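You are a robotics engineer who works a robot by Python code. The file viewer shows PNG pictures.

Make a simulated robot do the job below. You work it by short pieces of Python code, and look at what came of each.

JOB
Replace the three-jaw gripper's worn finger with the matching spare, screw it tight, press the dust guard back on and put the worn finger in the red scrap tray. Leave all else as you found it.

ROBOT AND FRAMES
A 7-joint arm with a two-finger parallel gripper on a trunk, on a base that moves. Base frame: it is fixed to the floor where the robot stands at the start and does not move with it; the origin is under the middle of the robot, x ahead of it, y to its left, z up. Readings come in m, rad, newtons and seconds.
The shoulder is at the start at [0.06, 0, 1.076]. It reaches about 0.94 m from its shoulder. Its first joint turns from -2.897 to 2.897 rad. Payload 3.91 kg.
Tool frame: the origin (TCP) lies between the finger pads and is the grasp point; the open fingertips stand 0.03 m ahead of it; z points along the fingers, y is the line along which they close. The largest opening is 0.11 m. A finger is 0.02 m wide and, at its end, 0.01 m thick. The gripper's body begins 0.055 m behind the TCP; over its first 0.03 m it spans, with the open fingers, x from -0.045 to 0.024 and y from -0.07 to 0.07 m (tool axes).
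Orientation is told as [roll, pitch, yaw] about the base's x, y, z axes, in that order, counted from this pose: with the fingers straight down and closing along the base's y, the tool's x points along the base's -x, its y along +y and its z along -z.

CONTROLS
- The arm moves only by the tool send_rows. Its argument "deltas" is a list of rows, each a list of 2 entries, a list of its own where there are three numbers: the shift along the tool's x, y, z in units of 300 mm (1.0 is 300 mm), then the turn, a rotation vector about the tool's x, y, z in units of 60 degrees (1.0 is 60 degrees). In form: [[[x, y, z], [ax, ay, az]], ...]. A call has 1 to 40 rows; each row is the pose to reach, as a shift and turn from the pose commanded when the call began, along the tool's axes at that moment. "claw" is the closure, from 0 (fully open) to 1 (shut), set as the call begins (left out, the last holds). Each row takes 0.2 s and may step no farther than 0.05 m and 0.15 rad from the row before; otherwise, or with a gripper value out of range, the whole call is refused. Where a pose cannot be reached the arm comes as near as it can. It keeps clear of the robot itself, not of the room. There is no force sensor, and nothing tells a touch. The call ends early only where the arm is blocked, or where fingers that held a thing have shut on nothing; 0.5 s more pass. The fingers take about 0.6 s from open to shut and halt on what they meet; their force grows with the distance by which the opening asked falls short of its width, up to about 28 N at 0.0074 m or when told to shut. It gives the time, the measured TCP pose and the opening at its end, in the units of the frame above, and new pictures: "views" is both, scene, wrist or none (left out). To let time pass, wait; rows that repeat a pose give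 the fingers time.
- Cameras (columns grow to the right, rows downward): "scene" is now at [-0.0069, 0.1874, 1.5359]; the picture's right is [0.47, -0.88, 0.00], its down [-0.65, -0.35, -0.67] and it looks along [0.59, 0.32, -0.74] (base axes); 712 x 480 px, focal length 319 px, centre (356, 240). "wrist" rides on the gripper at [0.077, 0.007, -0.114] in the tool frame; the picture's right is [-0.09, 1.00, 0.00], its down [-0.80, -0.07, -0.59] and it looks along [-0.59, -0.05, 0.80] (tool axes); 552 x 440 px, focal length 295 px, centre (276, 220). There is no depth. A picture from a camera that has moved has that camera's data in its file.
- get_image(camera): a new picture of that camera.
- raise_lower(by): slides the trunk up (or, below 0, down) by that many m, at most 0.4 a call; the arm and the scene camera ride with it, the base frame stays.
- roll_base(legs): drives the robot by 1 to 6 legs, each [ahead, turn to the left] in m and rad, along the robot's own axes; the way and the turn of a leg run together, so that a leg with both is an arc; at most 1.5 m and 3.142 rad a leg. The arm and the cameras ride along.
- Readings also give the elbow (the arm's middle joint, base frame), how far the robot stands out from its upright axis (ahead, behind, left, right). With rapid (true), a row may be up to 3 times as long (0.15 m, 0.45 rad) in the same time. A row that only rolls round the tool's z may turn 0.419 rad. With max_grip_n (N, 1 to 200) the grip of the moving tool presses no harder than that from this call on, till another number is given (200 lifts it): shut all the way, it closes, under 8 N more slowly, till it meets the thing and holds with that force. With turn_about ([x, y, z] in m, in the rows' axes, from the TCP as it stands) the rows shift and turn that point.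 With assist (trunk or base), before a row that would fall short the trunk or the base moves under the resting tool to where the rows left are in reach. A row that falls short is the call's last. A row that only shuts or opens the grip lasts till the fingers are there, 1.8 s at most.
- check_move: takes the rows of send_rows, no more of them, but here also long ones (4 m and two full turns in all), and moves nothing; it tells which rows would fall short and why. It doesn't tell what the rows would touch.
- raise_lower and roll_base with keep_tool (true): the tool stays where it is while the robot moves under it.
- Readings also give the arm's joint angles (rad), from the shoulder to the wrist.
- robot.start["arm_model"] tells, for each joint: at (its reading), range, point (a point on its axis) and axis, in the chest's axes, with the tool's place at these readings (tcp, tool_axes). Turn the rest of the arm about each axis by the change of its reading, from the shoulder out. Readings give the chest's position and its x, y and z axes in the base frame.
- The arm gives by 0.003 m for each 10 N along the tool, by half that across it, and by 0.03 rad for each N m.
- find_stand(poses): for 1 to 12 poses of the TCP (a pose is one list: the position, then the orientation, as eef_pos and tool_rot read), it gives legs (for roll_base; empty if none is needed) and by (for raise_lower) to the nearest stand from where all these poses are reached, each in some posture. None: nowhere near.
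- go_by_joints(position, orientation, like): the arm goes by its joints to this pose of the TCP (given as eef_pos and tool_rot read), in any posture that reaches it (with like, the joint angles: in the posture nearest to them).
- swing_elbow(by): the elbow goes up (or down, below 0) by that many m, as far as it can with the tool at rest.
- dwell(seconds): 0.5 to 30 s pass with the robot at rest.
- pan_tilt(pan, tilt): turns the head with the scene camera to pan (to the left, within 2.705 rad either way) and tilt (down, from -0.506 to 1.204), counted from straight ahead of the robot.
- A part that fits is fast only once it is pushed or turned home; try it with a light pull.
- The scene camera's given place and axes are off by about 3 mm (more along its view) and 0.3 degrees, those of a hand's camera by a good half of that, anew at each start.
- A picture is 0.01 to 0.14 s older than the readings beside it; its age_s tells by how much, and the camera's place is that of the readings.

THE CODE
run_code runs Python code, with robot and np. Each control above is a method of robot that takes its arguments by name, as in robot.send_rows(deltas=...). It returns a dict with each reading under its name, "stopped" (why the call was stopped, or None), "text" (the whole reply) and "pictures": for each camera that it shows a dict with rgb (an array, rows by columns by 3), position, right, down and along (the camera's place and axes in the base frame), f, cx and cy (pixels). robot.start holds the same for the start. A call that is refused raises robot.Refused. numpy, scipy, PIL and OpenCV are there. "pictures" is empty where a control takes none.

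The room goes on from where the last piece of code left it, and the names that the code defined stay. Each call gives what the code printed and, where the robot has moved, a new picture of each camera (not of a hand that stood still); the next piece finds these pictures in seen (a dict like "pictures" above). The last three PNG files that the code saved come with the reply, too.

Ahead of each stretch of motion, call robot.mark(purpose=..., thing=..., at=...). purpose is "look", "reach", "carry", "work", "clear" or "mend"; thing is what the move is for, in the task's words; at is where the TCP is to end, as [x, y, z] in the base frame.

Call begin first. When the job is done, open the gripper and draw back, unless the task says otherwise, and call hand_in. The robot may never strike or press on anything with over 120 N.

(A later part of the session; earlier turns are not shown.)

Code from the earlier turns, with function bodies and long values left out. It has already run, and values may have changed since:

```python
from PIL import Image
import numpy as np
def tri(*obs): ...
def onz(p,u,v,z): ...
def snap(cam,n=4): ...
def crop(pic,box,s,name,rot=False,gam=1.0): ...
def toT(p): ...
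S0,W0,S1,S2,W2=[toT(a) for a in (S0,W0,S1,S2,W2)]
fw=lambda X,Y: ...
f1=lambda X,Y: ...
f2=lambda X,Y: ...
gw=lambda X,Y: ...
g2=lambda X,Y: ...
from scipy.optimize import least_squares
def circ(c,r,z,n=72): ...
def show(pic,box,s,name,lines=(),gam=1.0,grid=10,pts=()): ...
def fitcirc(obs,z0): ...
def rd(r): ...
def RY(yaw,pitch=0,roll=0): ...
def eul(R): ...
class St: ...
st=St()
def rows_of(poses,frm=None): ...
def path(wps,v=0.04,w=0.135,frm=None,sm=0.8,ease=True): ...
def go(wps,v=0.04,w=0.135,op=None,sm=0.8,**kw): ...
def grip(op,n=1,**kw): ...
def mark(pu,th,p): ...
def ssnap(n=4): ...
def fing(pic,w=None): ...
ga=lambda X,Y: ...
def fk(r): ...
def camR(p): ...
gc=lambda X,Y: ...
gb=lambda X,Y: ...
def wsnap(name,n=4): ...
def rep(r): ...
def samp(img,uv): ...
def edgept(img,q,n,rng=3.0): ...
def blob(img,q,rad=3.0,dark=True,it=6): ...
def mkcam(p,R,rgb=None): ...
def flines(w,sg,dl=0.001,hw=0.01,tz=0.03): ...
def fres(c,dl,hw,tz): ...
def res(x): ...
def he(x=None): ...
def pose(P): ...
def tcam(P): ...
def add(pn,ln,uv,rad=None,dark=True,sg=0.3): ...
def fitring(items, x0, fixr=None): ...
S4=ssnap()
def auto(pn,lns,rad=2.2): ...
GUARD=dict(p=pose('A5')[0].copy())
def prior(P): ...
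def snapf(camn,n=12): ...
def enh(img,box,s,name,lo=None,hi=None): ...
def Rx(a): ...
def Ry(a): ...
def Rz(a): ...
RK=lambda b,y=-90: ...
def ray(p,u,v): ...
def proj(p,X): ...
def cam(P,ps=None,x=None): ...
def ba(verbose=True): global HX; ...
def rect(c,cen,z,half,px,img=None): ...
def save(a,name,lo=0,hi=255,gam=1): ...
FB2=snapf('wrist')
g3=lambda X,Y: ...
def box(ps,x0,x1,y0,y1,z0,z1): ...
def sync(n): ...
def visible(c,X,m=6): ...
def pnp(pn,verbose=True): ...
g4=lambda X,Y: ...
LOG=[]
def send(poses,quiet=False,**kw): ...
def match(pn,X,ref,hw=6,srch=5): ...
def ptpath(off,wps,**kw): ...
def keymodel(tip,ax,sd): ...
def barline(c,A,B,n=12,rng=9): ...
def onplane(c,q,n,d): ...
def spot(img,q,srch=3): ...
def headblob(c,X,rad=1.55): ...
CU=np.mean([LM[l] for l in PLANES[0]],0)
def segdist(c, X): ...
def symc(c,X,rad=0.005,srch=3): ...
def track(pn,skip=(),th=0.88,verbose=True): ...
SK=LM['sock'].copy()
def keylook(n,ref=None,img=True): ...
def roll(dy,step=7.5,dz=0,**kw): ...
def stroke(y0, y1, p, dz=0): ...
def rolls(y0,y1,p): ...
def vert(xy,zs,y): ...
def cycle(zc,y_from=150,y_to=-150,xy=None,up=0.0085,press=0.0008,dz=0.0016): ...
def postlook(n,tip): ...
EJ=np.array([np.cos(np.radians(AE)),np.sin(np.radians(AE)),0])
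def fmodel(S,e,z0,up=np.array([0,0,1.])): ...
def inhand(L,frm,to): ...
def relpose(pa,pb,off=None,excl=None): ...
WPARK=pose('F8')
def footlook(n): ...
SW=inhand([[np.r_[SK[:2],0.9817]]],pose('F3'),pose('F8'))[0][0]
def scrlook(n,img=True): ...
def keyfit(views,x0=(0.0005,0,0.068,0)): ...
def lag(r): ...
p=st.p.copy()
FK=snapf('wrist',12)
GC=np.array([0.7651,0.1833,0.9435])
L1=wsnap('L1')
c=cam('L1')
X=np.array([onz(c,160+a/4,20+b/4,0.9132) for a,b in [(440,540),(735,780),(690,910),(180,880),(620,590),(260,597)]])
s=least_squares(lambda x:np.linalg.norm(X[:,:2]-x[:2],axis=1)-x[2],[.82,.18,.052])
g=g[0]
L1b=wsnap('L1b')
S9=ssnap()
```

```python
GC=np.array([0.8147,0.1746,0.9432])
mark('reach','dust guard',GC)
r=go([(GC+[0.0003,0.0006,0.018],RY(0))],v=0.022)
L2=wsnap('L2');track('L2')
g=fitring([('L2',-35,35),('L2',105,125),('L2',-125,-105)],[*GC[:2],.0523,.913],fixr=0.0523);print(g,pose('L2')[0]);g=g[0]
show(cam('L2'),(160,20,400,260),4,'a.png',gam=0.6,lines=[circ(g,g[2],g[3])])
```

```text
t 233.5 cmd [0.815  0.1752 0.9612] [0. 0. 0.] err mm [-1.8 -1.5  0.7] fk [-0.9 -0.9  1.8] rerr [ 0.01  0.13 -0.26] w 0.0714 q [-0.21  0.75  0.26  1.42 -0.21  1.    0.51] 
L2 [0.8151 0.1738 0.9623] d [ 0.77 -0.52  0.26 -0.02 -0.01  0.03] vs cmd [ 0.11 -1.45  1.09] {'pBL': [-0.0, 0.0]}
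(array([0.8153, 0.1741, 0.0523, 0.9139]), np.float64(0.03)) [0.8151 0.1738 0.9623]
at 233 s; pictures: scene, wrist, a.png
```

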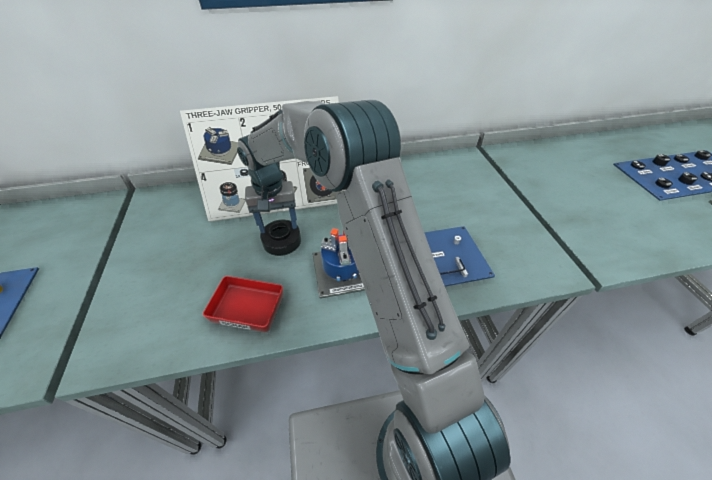

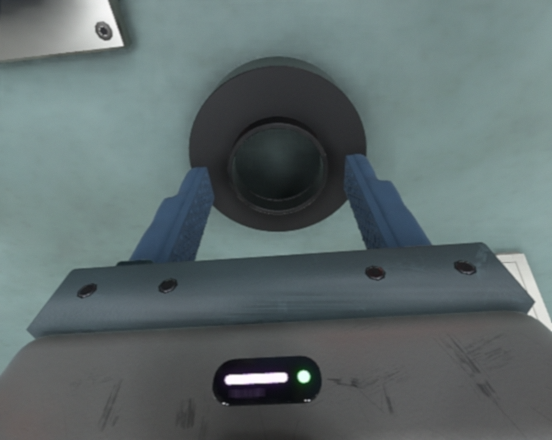

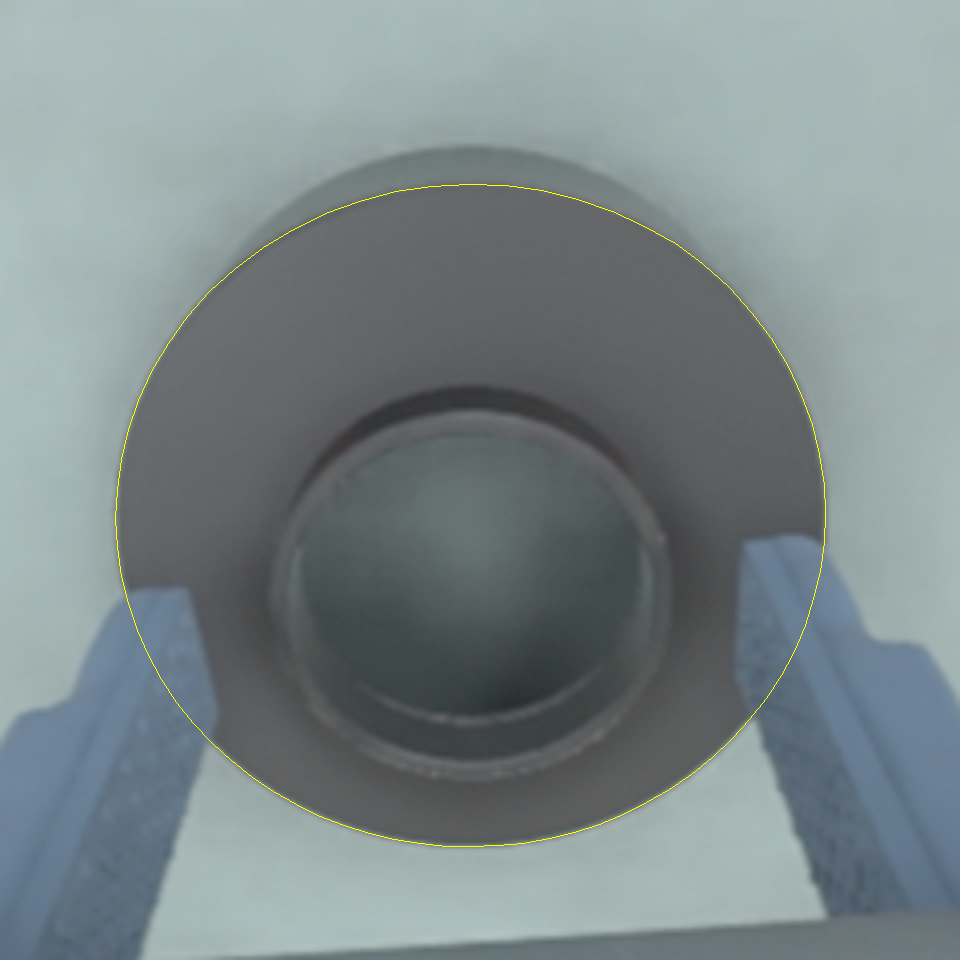

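```python
dd=np.r_[(g[:2]-pose('L2')[0][:2]),0]
r=go([(np.r_[(st.p+dd)[:2],0.9416],RY(0))],v=0.009,op=0.066)
r=send([(st.p,st.R)]*3,claw=1.0)
L3=wsnap('L3');track('L3')
if 0.053<r['gripper_width']<0.058:
    GS=pose('A3')[0].copy();print(GS)
    mark('carry','dust guard',GS)
    r=go([(st.p+[0,0,0.02],RY(0),0.015),([0.80,0.16,1.06],RY(0),0.035),([0.755,0.11,1.10],RY(0)),(GS+[0.0003,0.0005,0.077],RY(0)),(GS+[0.0003,0.0005,0.038],RY(0),0.016)])
    def guardlook(n):
        P=wsnap(n);track(n);p,R=pose(n);x0=p+R@[0,0,0.03]
        g,e=fitring([(n,-35,35),(n,110,125),(n,-125,-110)],[*x0[:2],.0523,x0[2]],fixr=0.0523)
        print('guard top',g,e,'in tool',R.T@(g[[0,1,3]]-p),'vs orig mm',np.round((g-G0)*1e3,2),np.round(eul(R),2))
        show(cam(n),(160,20,400,260),4,'a.png',gam=0.6,lines=[circ(g,g[2],g[3]),circ(g,g[2],g[3]-0.03)]);return g
    G0=fitring([('A3',-35,35),('A3',110,125),('A3',-125,-110)],[.68,.0272,.0523,.993],fixr=0.0523)[0];print(G0,CU)
    g=guardlook('L4')
```

```text
t 234.7 cmd [0.8152 0.1756 0.9416] [0. 0. 0.] err mm [-0.5 -0.5  1.9] fk [ 0.1 -0.3  2.2] rerr [ 0.12 -0.01 -0.26] w 0.0658 q [-0.21  0.78  0.25  1.43 -0.21  0.96  0.51] 
t 235.7 cmd [0.8152 0.1756 0.9416] [0. 0. 0.] err mm [-0.4 -0.4  1.9] fk [ 0.6 -1.7  2.1] rerr [ 0.04 -0.06  0.1 ] w 0.0557 q [-0.21  0.78  0.25  1.43 -0.21  0.96  0.5 ] 
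L3 [0.816  0.1746 0.9434] d [ 0.2  -0.54  0.28 -0.02  0.    0.02] vs cmd [ 0.73 -1.02  1.79] {'pBL': [-0.0, 0.0]}
[0.6801 0.0271 1.0228]
t 238.7 cmd [0.6804 0.0276 1.0608] [0. 0. 0.] err mm [ 0.6 -2.8  2.4] fk [-0.3 -1.2  1.6] rerr [-0.03  0.06  0.29] w 0.0557 q [ 0.06  0.23  0.24  1.96 -0.07  0.96  0.2 ] 
[0.6802 0.0273 0.0523 0.993 ] [0.6807 0.0272 0.8904]
L4 [0.6809 0.0265 1.0625] d [-0.23  0.73  0.12 -0.03  0.03 -0.01] vs cmd [ 0.51 -1.12  1.7 ] {'l1': [-0.6, -0.2], 'l2': [-0.1, 0.3], 'pFR': [0.2, 0.2], 'pFL': [-0.1, -0.1], 'mBL': [0.2, -0.1]}
guard top [0.6804 0.0264 0.0523 1.0331] 0.02 in tool [ 0.0005 -0.      0.0294] vs orig mm [ 0.23 -0.81 -0.   40.04] [-0.06  0.1   0.15]
at 239 s; pictures: scene, wrist, a.png
```

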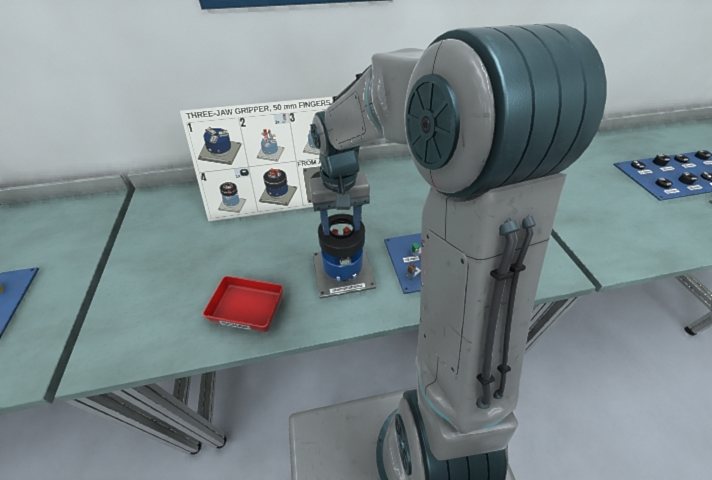

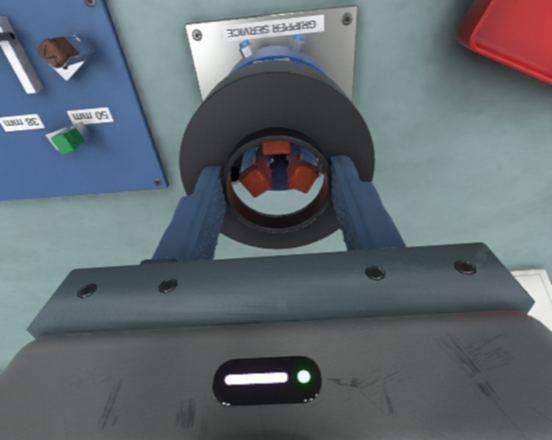

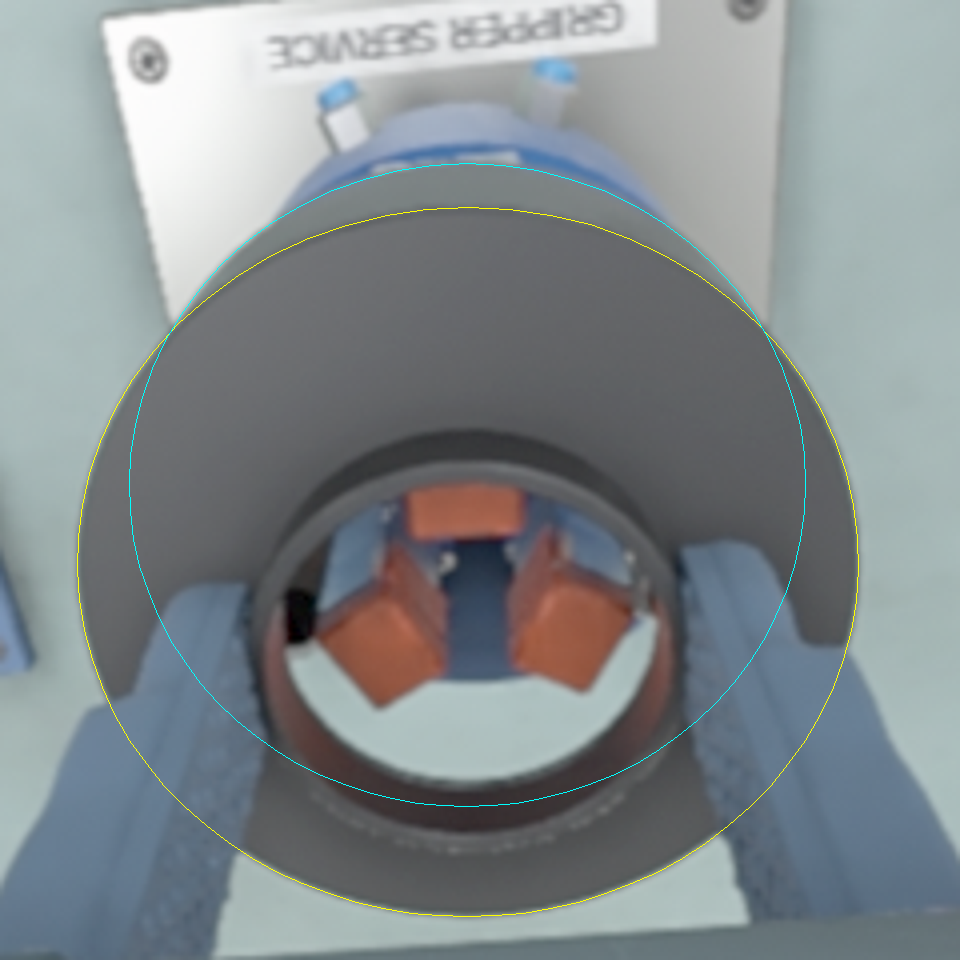

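```python
p=st.p+[-0.0001,0.0008,0]
r=send([(p-[0,0,z],st.R) for z in (0.002,0.006,0.010,0.014,0.017,0.019)])
g=guardlook('L5')
```

```text
t 240.2 cmd [0.6803 0.0284 1.0418] [0. 0. 0.] err mm [ 1.3 -1.5  0.4] fk [ 0.2 -1.1  0.9] rerr [0.02 0.02 0.17] w 0.0557 q [ 0.05  0.26  0.24  1.99 -0.08  0.9   0.22] 
L5 [0.681  0.0277 1.0426] d [-0.43  0.62  0.44 -0.08  0.05 -0.05] vs cmd [ 0.71 -0.78  0.81] {'l1': [-0.7, -0.2], 'l2': [-0.3, 0.2], 'pFR': [0.2, 0.1], 'pFL': [-0.0, -0.1], 'mBL': [0.4, -0.1]}
guard top [0.6806 0.0276 0.0523 1.0132] 0.03 in tool [ 0.0004 -0.      0.0294] vs orig mm [ 0.36  0.33 -0.   20.17] [-0.06  0.06  0.1 ]
at 240 s; pictures: scene, wrist, a.png
```

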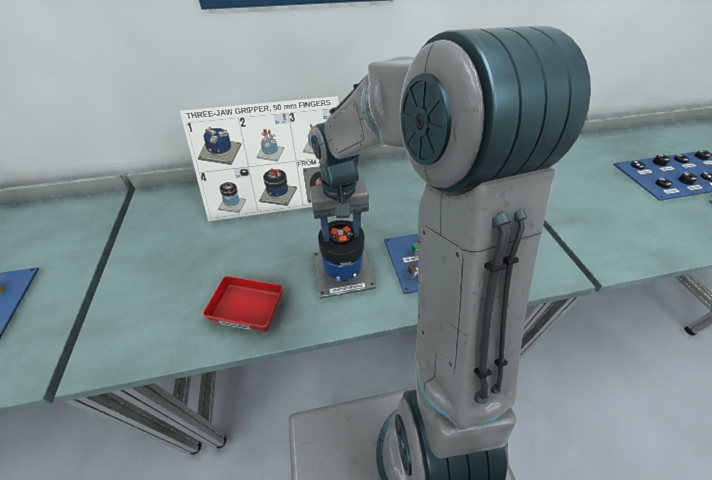

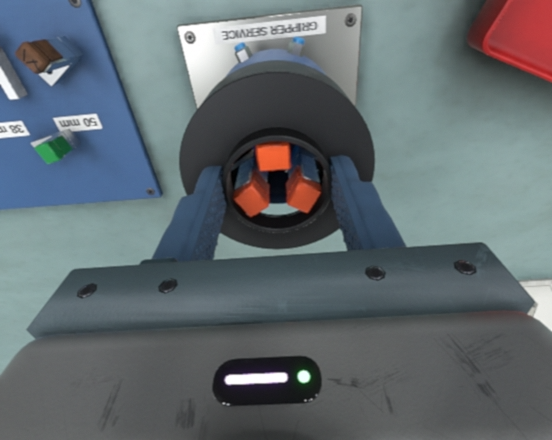

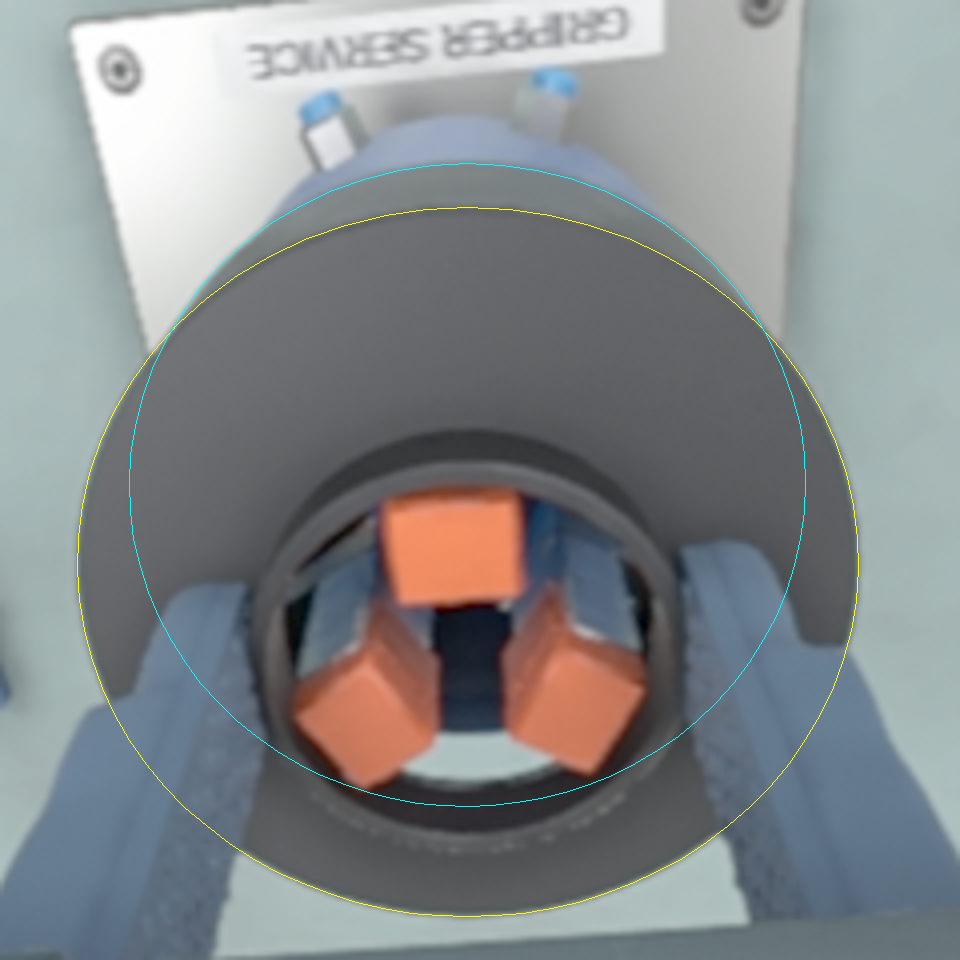

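```python
p=st.p+[-0.0002,-0.0002,0]
r=send([(p-[0,0,z],st.R) for z in (0.002,0.005,0.009,0.013,0.017,0.020)])
g=guardlook('L6')
```

```text
t 241.9 cmd [0.6801 0.0282 1.0218] [0. 0. 0.] err mm [ 0.3 -1.5  0.3] fk [ 0.4 -1.6  1.4] rerr [-0.01 -0.04  0.22] w 0.0557 q [ 0.04  0.28  0.23  2.02 -0.09  0.85  0.22] 
L6 [0.6807 0.0273 1.0229] d [ 0.35  0.64  0.1  -0.05 -0.02 -0.01] vs cmd [ 0.59 -0.93  1.14] {'l2': [-0.7, -0.1], 'pFR': [0.2, 0.1], 'pFL': [-0.1, -0.1], 'mBL': [0.2, 0.1]}
guard top [0.6803 0.0273 0.0523 0.9936] 0.04 in tool [0.0004 0.     0.0293] vs orig mm [ 0.06  0.04 -0.    0.54] [-0.03  0.03  0.11]
at 242 s; pictures: scene, wrist, a.png
```

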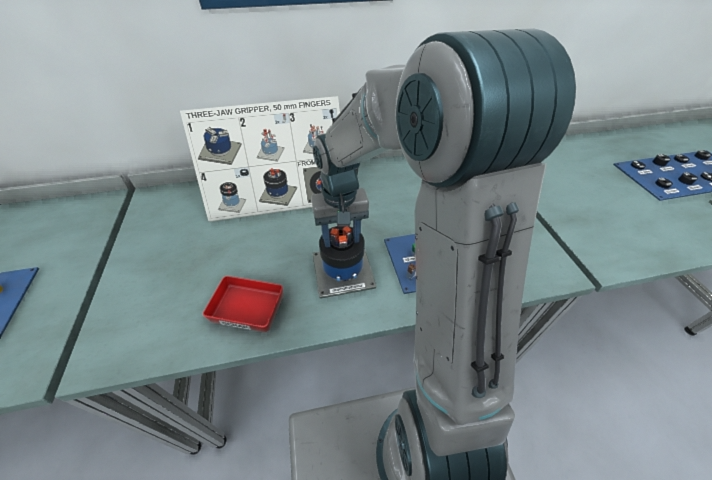

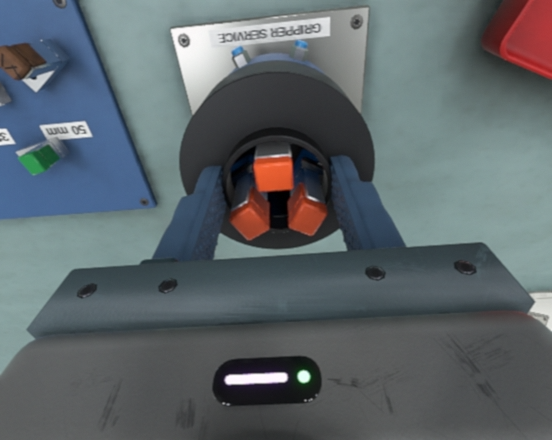

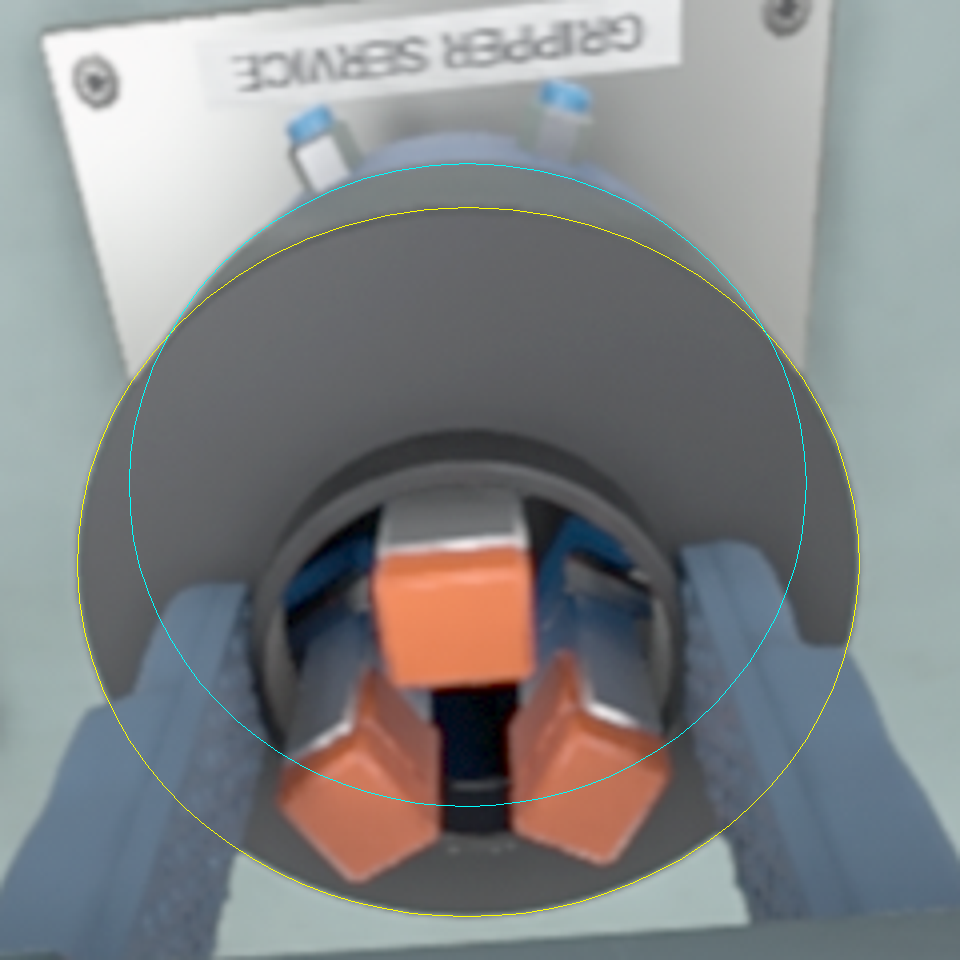

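```python
p=st.p.copy();PN=p.copy()
mark('work','dust guard',p-[0,0,0.001])
r=send([(p-[0,0,z],st.R) for z in (0.002,0.0045,0.007,0.009)])
g=guardlook('L7');GPRESS=g.copy();print(relpose('L6','L7',np.array([0,0,.03])),relpose('A3','L7',np.array([0,0,.03])))
```

```text
t 242.8 cmd [0.6801 0.0282 1.0128] [0. 0. 0.] err mm [ 0.1 -1.4  9.2] fk [ 0.3 -2.  10.3] rerr [ 0.03 -0.12  0.06] w 0.0557 q [ 0.04  0.29  0.23  2.01 -0.09  0.85  0.23] 
L7 [0.6806 0.0274 1.0225] d [ 0.04  0.71  0.05 -0.02  0.   -0.02] vs cmd [ 0.43 -0.87  9.76] {'l2': [-0.6, -0.1], 'pFR': [0.1, 0.1], 'pFL': [-0.1, -0.0], 'mBL': [0.3, 0.0]}
guard top [0.6801 0.0273 0.0523 0.9932] 0.02 in tool [ 0.0005 -0.      0.0293] vs orig mm [-0.08  0.06  0.    0.18] [-0.06 -0.09  0.1 ]
(array([-0.0001,  0.0001, -0.0003]), np.float64(2.2663639292938154), 2441) (array([ 0.0008,  0.    , -0.0004]), np.float64(5.381465164823415), 2291)
at 243 s; pictures: scene, wrist, a.png
```

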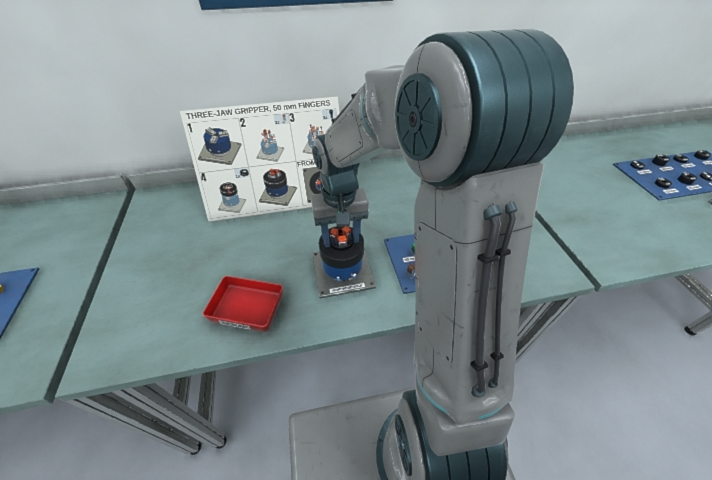

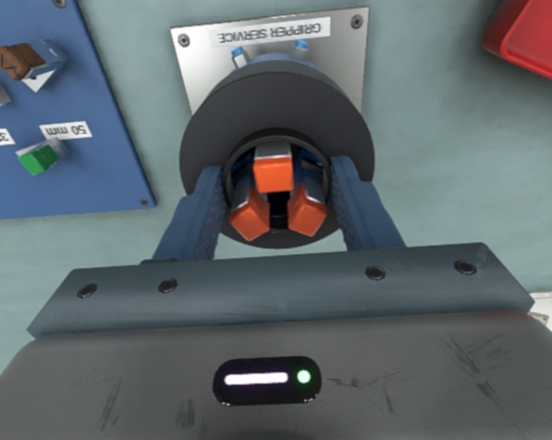

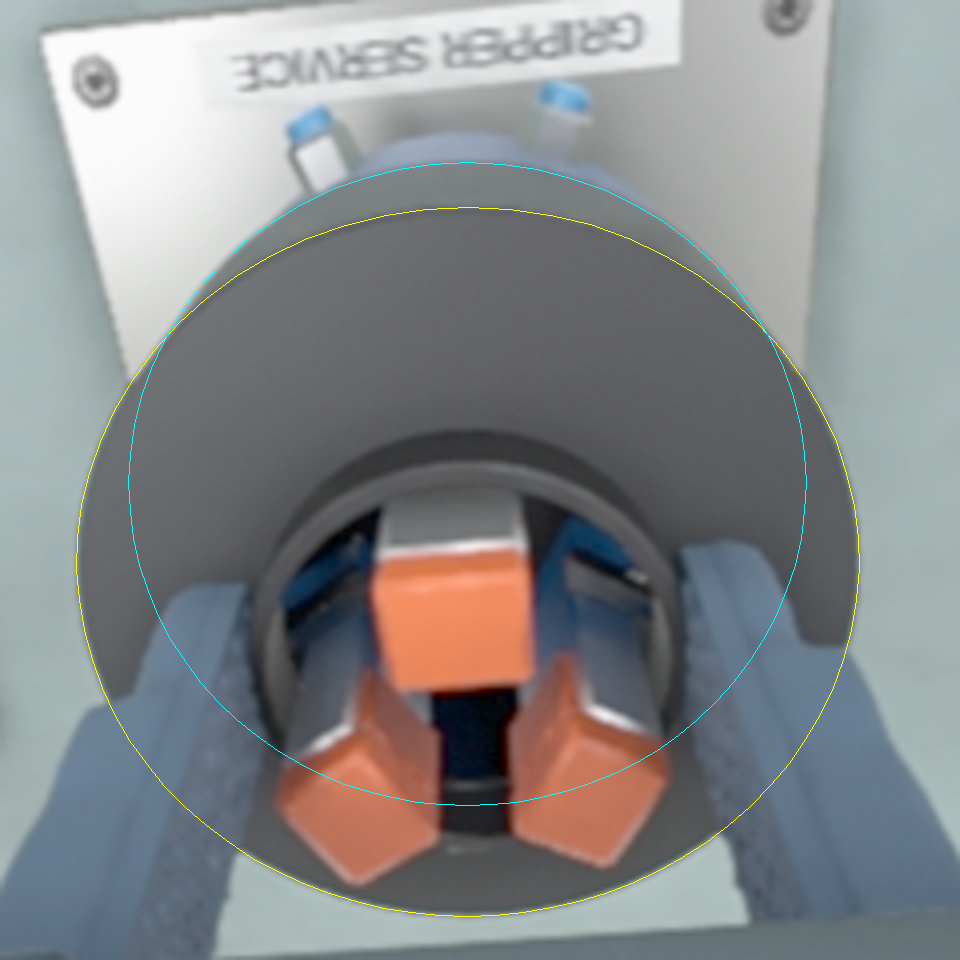

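```python
r=send([(np.r_[PN[:2],z],st.R) for z in (1.017,1.021,1.0226,1.0233)])
g=guardlook('L8');print(relpose('L7','L8',np.array([0,0,.03])))
```

```text
t 243.8 cmd [0.6801 0.0282 1.0233] [0. 0. 0.] err mm [ 0.2 -1.4 -1.3] fk [-0.2 -0.1 -0.9] rerr [-0.   -0.03  0.18] w 0.0557 q [ 0.04  0.28  0.23  2.02 -0.09  0.85  0.22] 
L8 [0.6806 0.0274 1.0225] d [ 0.14  0.54  0.17 -0.03 -0.   -0.04] vs cmd [ 0.48 -0.82 -0.78] {'l2': [-0.6, -0.2], 'pFR': [0.1, 0.2], 'pFL': [-0.0, -0.1], 'mBL': [0.1, 0.0]}
guard top [0.6801 0.0274 0.0523 0.9932] 0.01 in tool [ 0.0005 -0.      0.0294] vs orig mm [-0.09  0.1  -0.    0.16] [-0.08 -0.02  0.11]
(array([-0., -0.,  0.]), np.float64(1.9962968480971985), 2487)
at 244 s; pictures: scene, wrist, a.png
```

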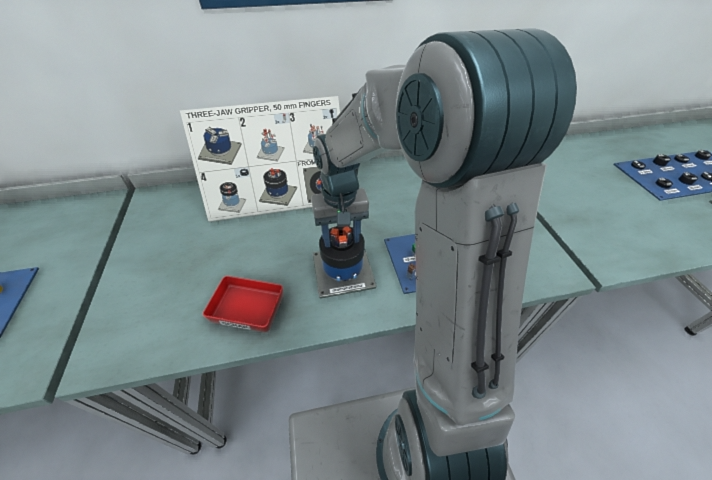

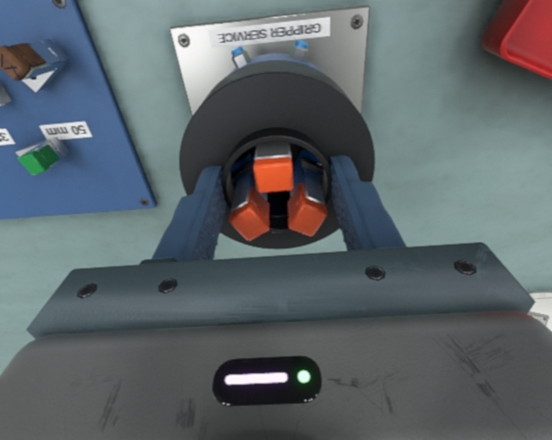

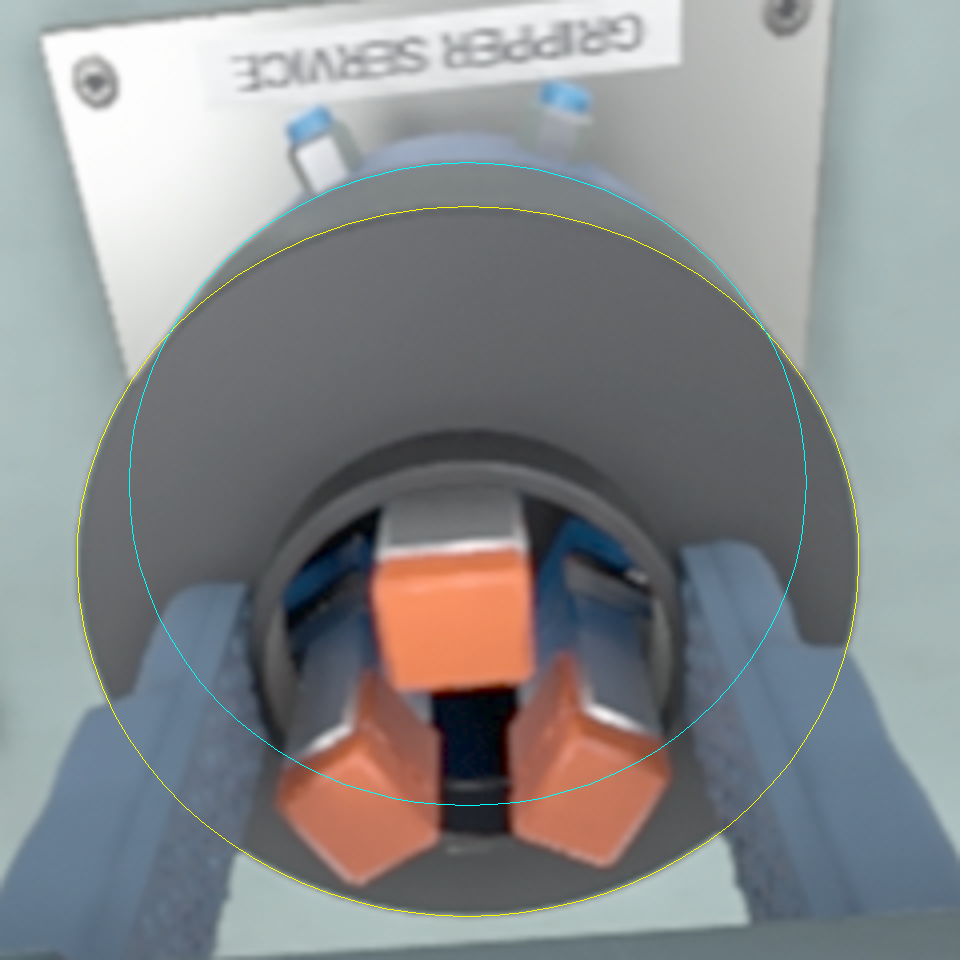

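```python
p=np.r_[PN[:2],1.0222]
mark('clear','dust guard',p+[0,0,0.05])
r=send([(p,st.R)]*2+path([(p+[0,0,0.048],st.R)],v=0.022,frm=(p,st.R)),claw=1-0.072/0.11)
L9=wsnap('L9');track('L9')
print(fitring([('L9',-100,100)],[.68,.0272,.0523,.993],fixr=0.0523),fitring([('A1',-100,100)],[.68,.0272,.0523,.993],fixr=0.0523))
WP2=WPARK[0]-EJ*0.001+[0,0,0.002];YW=120.5-180
mark('reach','worn finger',WP2)
r=go([([0.665,-0.02,1.075],RY(-15)),([0.625,-0.12,1.05],RY(-55)),(WP2+[0.0003,0.0008,0.048],RY(YW),0.03)],op=0.04)
M1=wsnap('M1');track('M1');print(pose('M1')[0]-WP2)
c=cam('M1');show(c,(180,30,380,230),5,'a.png',gam=.7,lines=fmodel(SW,EJ,SW[2]-.01))
for z in (0.91,0.92): print([onz(S2,*q,z)[:2] for q in [(226,277),(283,285),(267,329),(204,315)]])
```

```text
t 245.5 cmd [0.6801 0.0282 1.0702] [0. 0. 0.] err mm [ 0.5 -0.9  0.6] fk [ 1.1 -0.4  2. ] rerr [-0.04 -0.02  0.2 ] w 0.0716 q [ 0.05  0.22  0.24  1.95 -0.06  0.98  0.2 ] 
L9 [0.6817 0.0274 1.0725] d [ 0.34 -0.15  1.02 -0.11 -0.02 -0.03] vs cmd [ 1.61 -0.86  2.33] {'l1': [-0.3, -0.0], 'l2': [0.1, 0.4], 'l3': [-0.3, -0.3], 'pFR': [0.1, 0.2], 'pFL': [0.0, -0.1]}
(array([0.68  , 0.0273, 0.0523, 0.9934]), np.float64(0.03)) (array([0.6798, 0.0273, 0.0523, 0.9934]), np.float64(0.03))
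t 248.1 cmd [ 0.6201 -0.1306  0.9898] [  0.    0.  -59.5] err mm [ 0.4 -2.7  2.4] fk [-0.2 -0.9  2.1] rerr [ 0.32  0.22 -0.06] w 0.0399 q [ 0.23  0.22 -0.03  2.21  0.02  0.71  0.76] 
M1 [ 0.6194 -0.1321  0.9926] d [-0.47  0.43  0.45  0.02 -0.    0.03] vs cmd [-0.71 -1.58  2.79] {'l1': [0.2, 0.0], 'l2': [-0.0, -0.0], 'pBR': [0.1, -0.2], 'mBL': [-0.2, 0.3]}
[-0.0004 -0.0008  0.0508]
[array([0.7005, 0.3112]), array([0.6492, 0.179 ]), array([0.5439, 0.2183]), array([0.6057, 0.352 ])]
[array([0.6925, 0.3078]), array([0.642 , 0.1777]), array([0.5384, 0.2164]), array([0.5992, 0.348 ])]
at 248 s; pictures: scene, wrist, a.png
```

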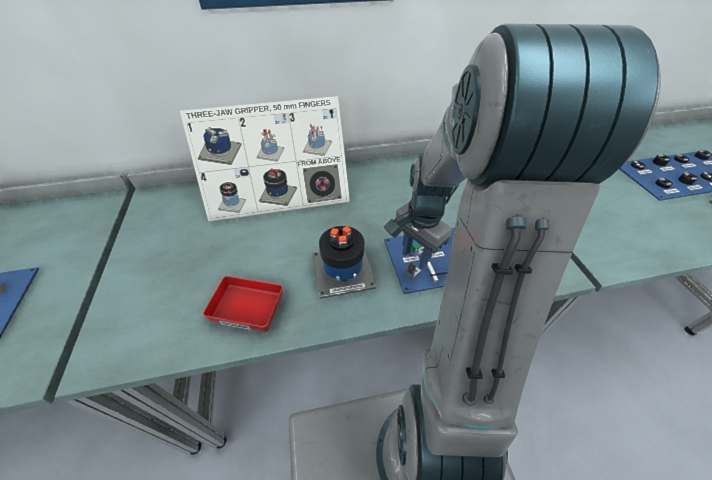

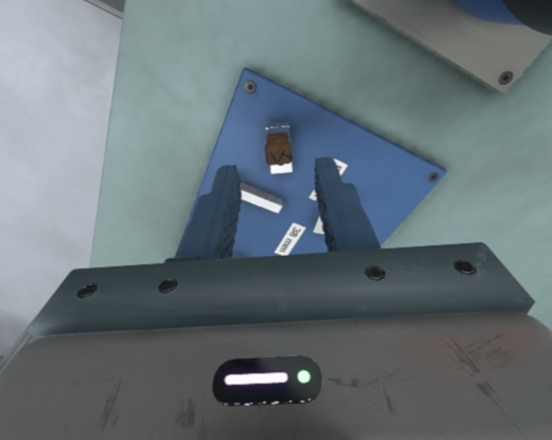

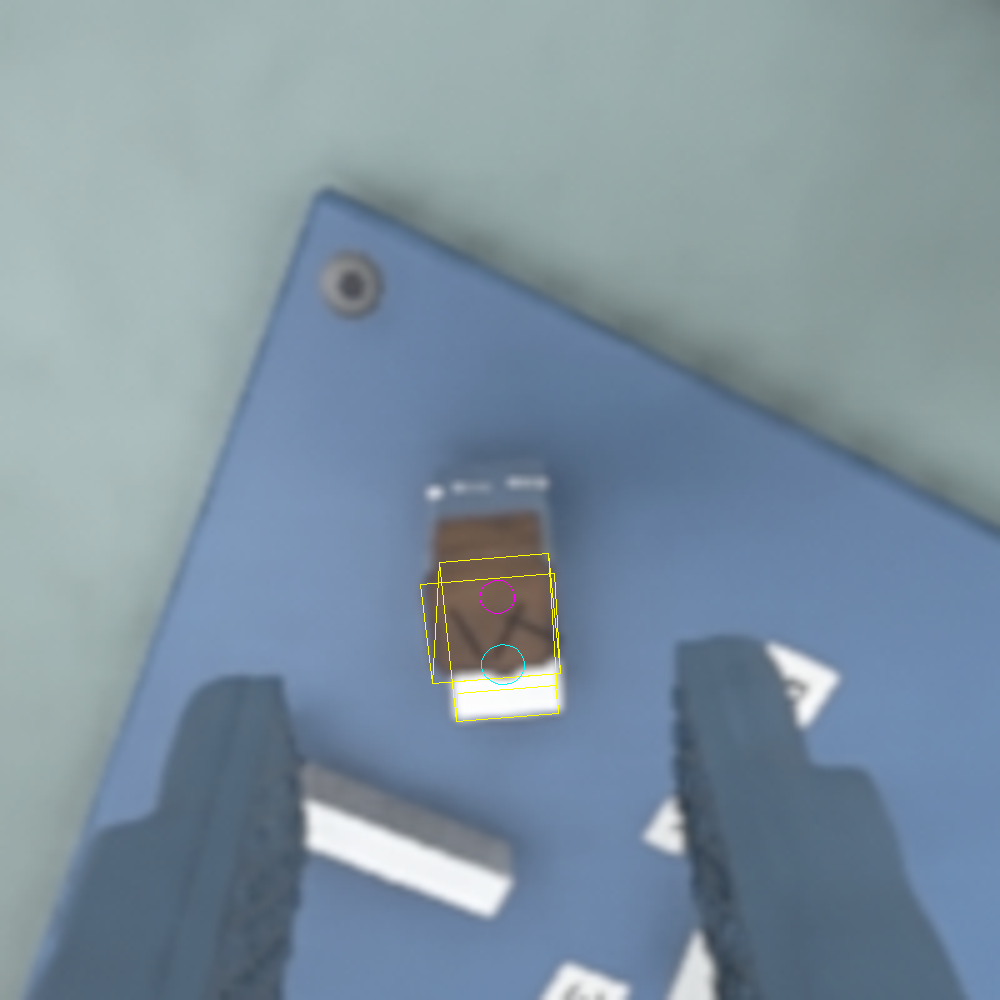

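```python
dd=WP2-pose('M1')[0]
r=go([(st.p+dd,st.R)],v=0.02,op=0.028)
r=send([(st.p,st.R)]*3,claw=1.0)
M2=wsnap('M2');track('M2');zoff=pose('M2')[0][2]-0.8884;print(zoff)
if 0.014<r['gripper_width']<0.017:
    TR=np.array([0.618,0.267,0.885+zoff])
    mark('carry','worn finger',TR)
    r=go([(st.p+[0,0,0.03],st.R,0.02),([0.60,-0.08,1.04],st.R),([0.588,0.03,1.055],st.R),([0.61,0.22,1.03],st.R),(TR+[0,0,0.055],st.R,0.03),(TR+[0,0,0.012],st.R,0.02)])
    M3=wsnap('M3')
    S9=ssnap();show(S9,(185,215,305,340),8,'a.png',gam=.8)
```

```text
t 249.3 cmd [ 0.6205 -0.1298  0.939 ] [  0.    0.  -59.5] err mm [ 0.5 -0.8  3. ] fk [-0.1  0.3  3.2] rerr [ 0.27  0.18 -0.11] w 0.0281 q [ 0.26  0.33  0.02  2.25 -0.    0.56  0.79] 
t 250.2 cmd [ 0.6205 -0.1298  0.939 ] [  0.    0.  -59.5] err mm [ 0.6 -1.   2.8] fk [-0.3 -0.1  3.2] rerr [ 0.28  0.18 -0.17] w 0.0154 q [ 0.26  0.33  0.02  2.25 -0.    0.56  0.79] 
M2 [ 0.6206 -0.1303  0.942 ] d [ 0.13 -0.    0.13  0.   -0.01 -0.  ] vs cmd [ 0.12 -0.52  3.01] {'mBL': [0.0, 0.0]}
0.053600267686290226
t 254.1 cmd [0.618  0.267  0.9506] [  0.    0.  -59.5] err mm [ 0.3 -1.  -0. ] fk [ 0.5 -0.6  0.7] rerr [ 0.09  0.05 -0.05] w 0.0154 q [-0.44  0.51  0.33  1.93 -0.24  0.74  1.94]
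at 254 s; pictures: scene, wrist, a.png
```

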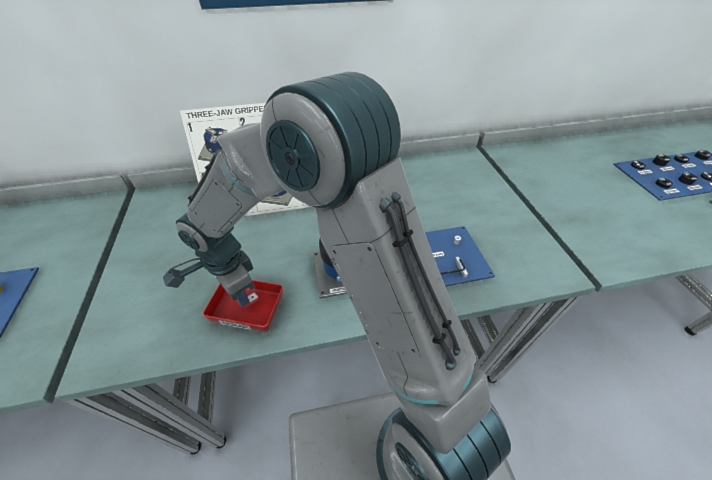

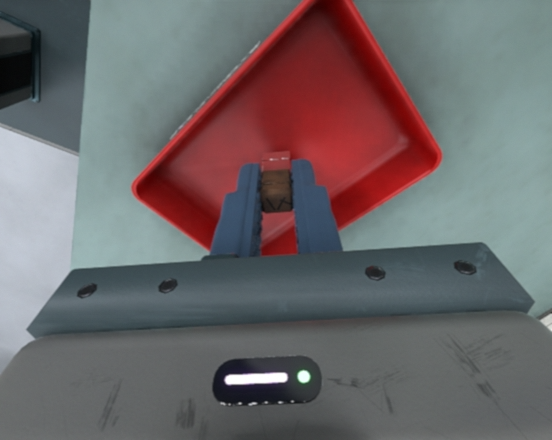

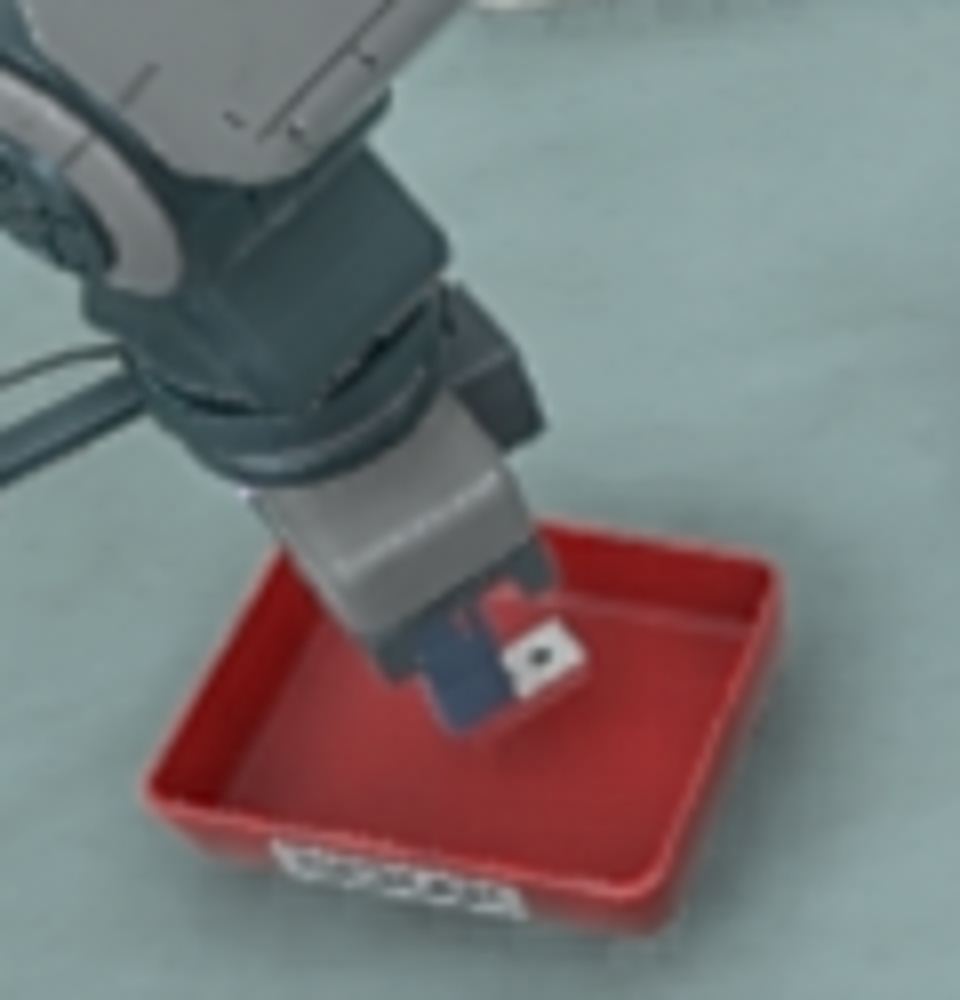

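```python
p=st.p.copy()
r=send([(p-[0,0,z],st.R) for z in (0.004,0.008,0.0115,0.014)])
```

```text
t 255.1 cmd [0.618  0.267  0.9366] [  0.    0.  -59.5] err mm [ 1.1 -1.2  1.2] fk [0.9 0.3 1.8] rerr [ 0.13  0.01 -0.06] w 0.0154 q [-0.45  0.53  0.32  1.94 -0.25  0.71  1.95]
at 255 s; pictures: scene, wrist
```

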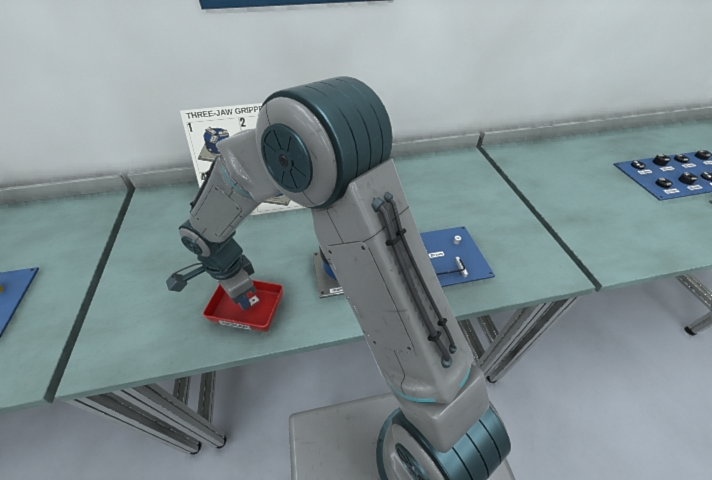

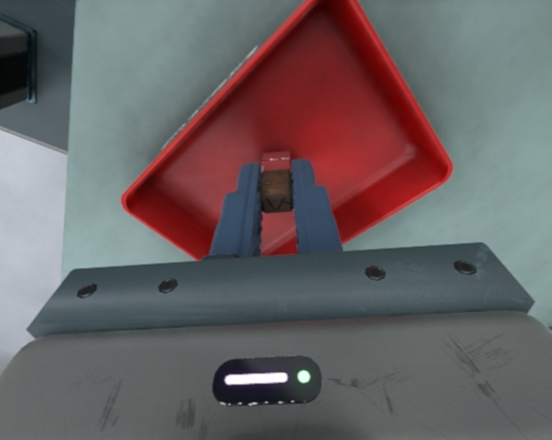

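```python
p=st.p-[0,0,0.0005];e=np.array([0.60,0.08,1.18])
mark('clear','worn finger',e)
r=send([(p,st.R)]*2+path([(p+[0,0,0.06],st.R)],v=0.025,frm=(p,st.R)),claw=1-0.04/0.11)
r=go([([0.612,0.23,1.09],RY(-45)),(e,RY(0))],op=0.11)
N1=wsnap('N1');track('N1');SF=ssnap()
print(fitring([('N1',100,250)],[.68,.0272,.0523,.993],fixr=0.0523))
Image.fromarray(np.vstack([S2['rgb'][200:345,185:505],SF['rgb'][200:345,185:505]])).resize((1280,1160),Image.BICUBIC).save('a.png')
show(cam('N1'),(0,0,552,270),2,'b.png')
```

```text
t 257.0 cmd [0.618  0.267  0.9961] [  0.    0.  -59.5] err mm [ 1.  -0.4  1.5] fk [1.1 0.5 1.4] rerr [ 0.14  0.03 -0.1 ] w 0.0403 q [-0.42  0.43  0.35  1.9  -0.19  0.85  1.9 ] 
t 259.6 cmd [0.6  0.08 1.18] [0. 0. 0.] err mm [ 0.7 -0.1  0.9] fk [1.3 1.7 0.2] rerr [ 0.02  0.05 -0.09] w 0.1102 q [-0.02 -0.05  0.3   1.93  0.02  1.26  0.31] 
N1 [0.601  0.0812 1.1808] d [-0.28  0.58  0.06  0.   -0.04 -0.07] vs cmd [1.   1.23 0.81] {'l1': [-0.2, 0.2], 'l3': [-0.1, -0.1], 'l4': [0.1, 0.2], 'post': [0.2, 0.3], 'pFR': [0.2, 0.1], 'pBL': [0.0, 0.2], 'pFL': [-0.3, -0.2], 'mFL': [0.3, -1.1], 'mBR': [-0.2, -0.0]}
(array([0.6761, 0.0303, 0.0523, 1.0028]), np.float64(0.3))
at 260 s; pictures: scene, wrist, a.png, b.png
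```

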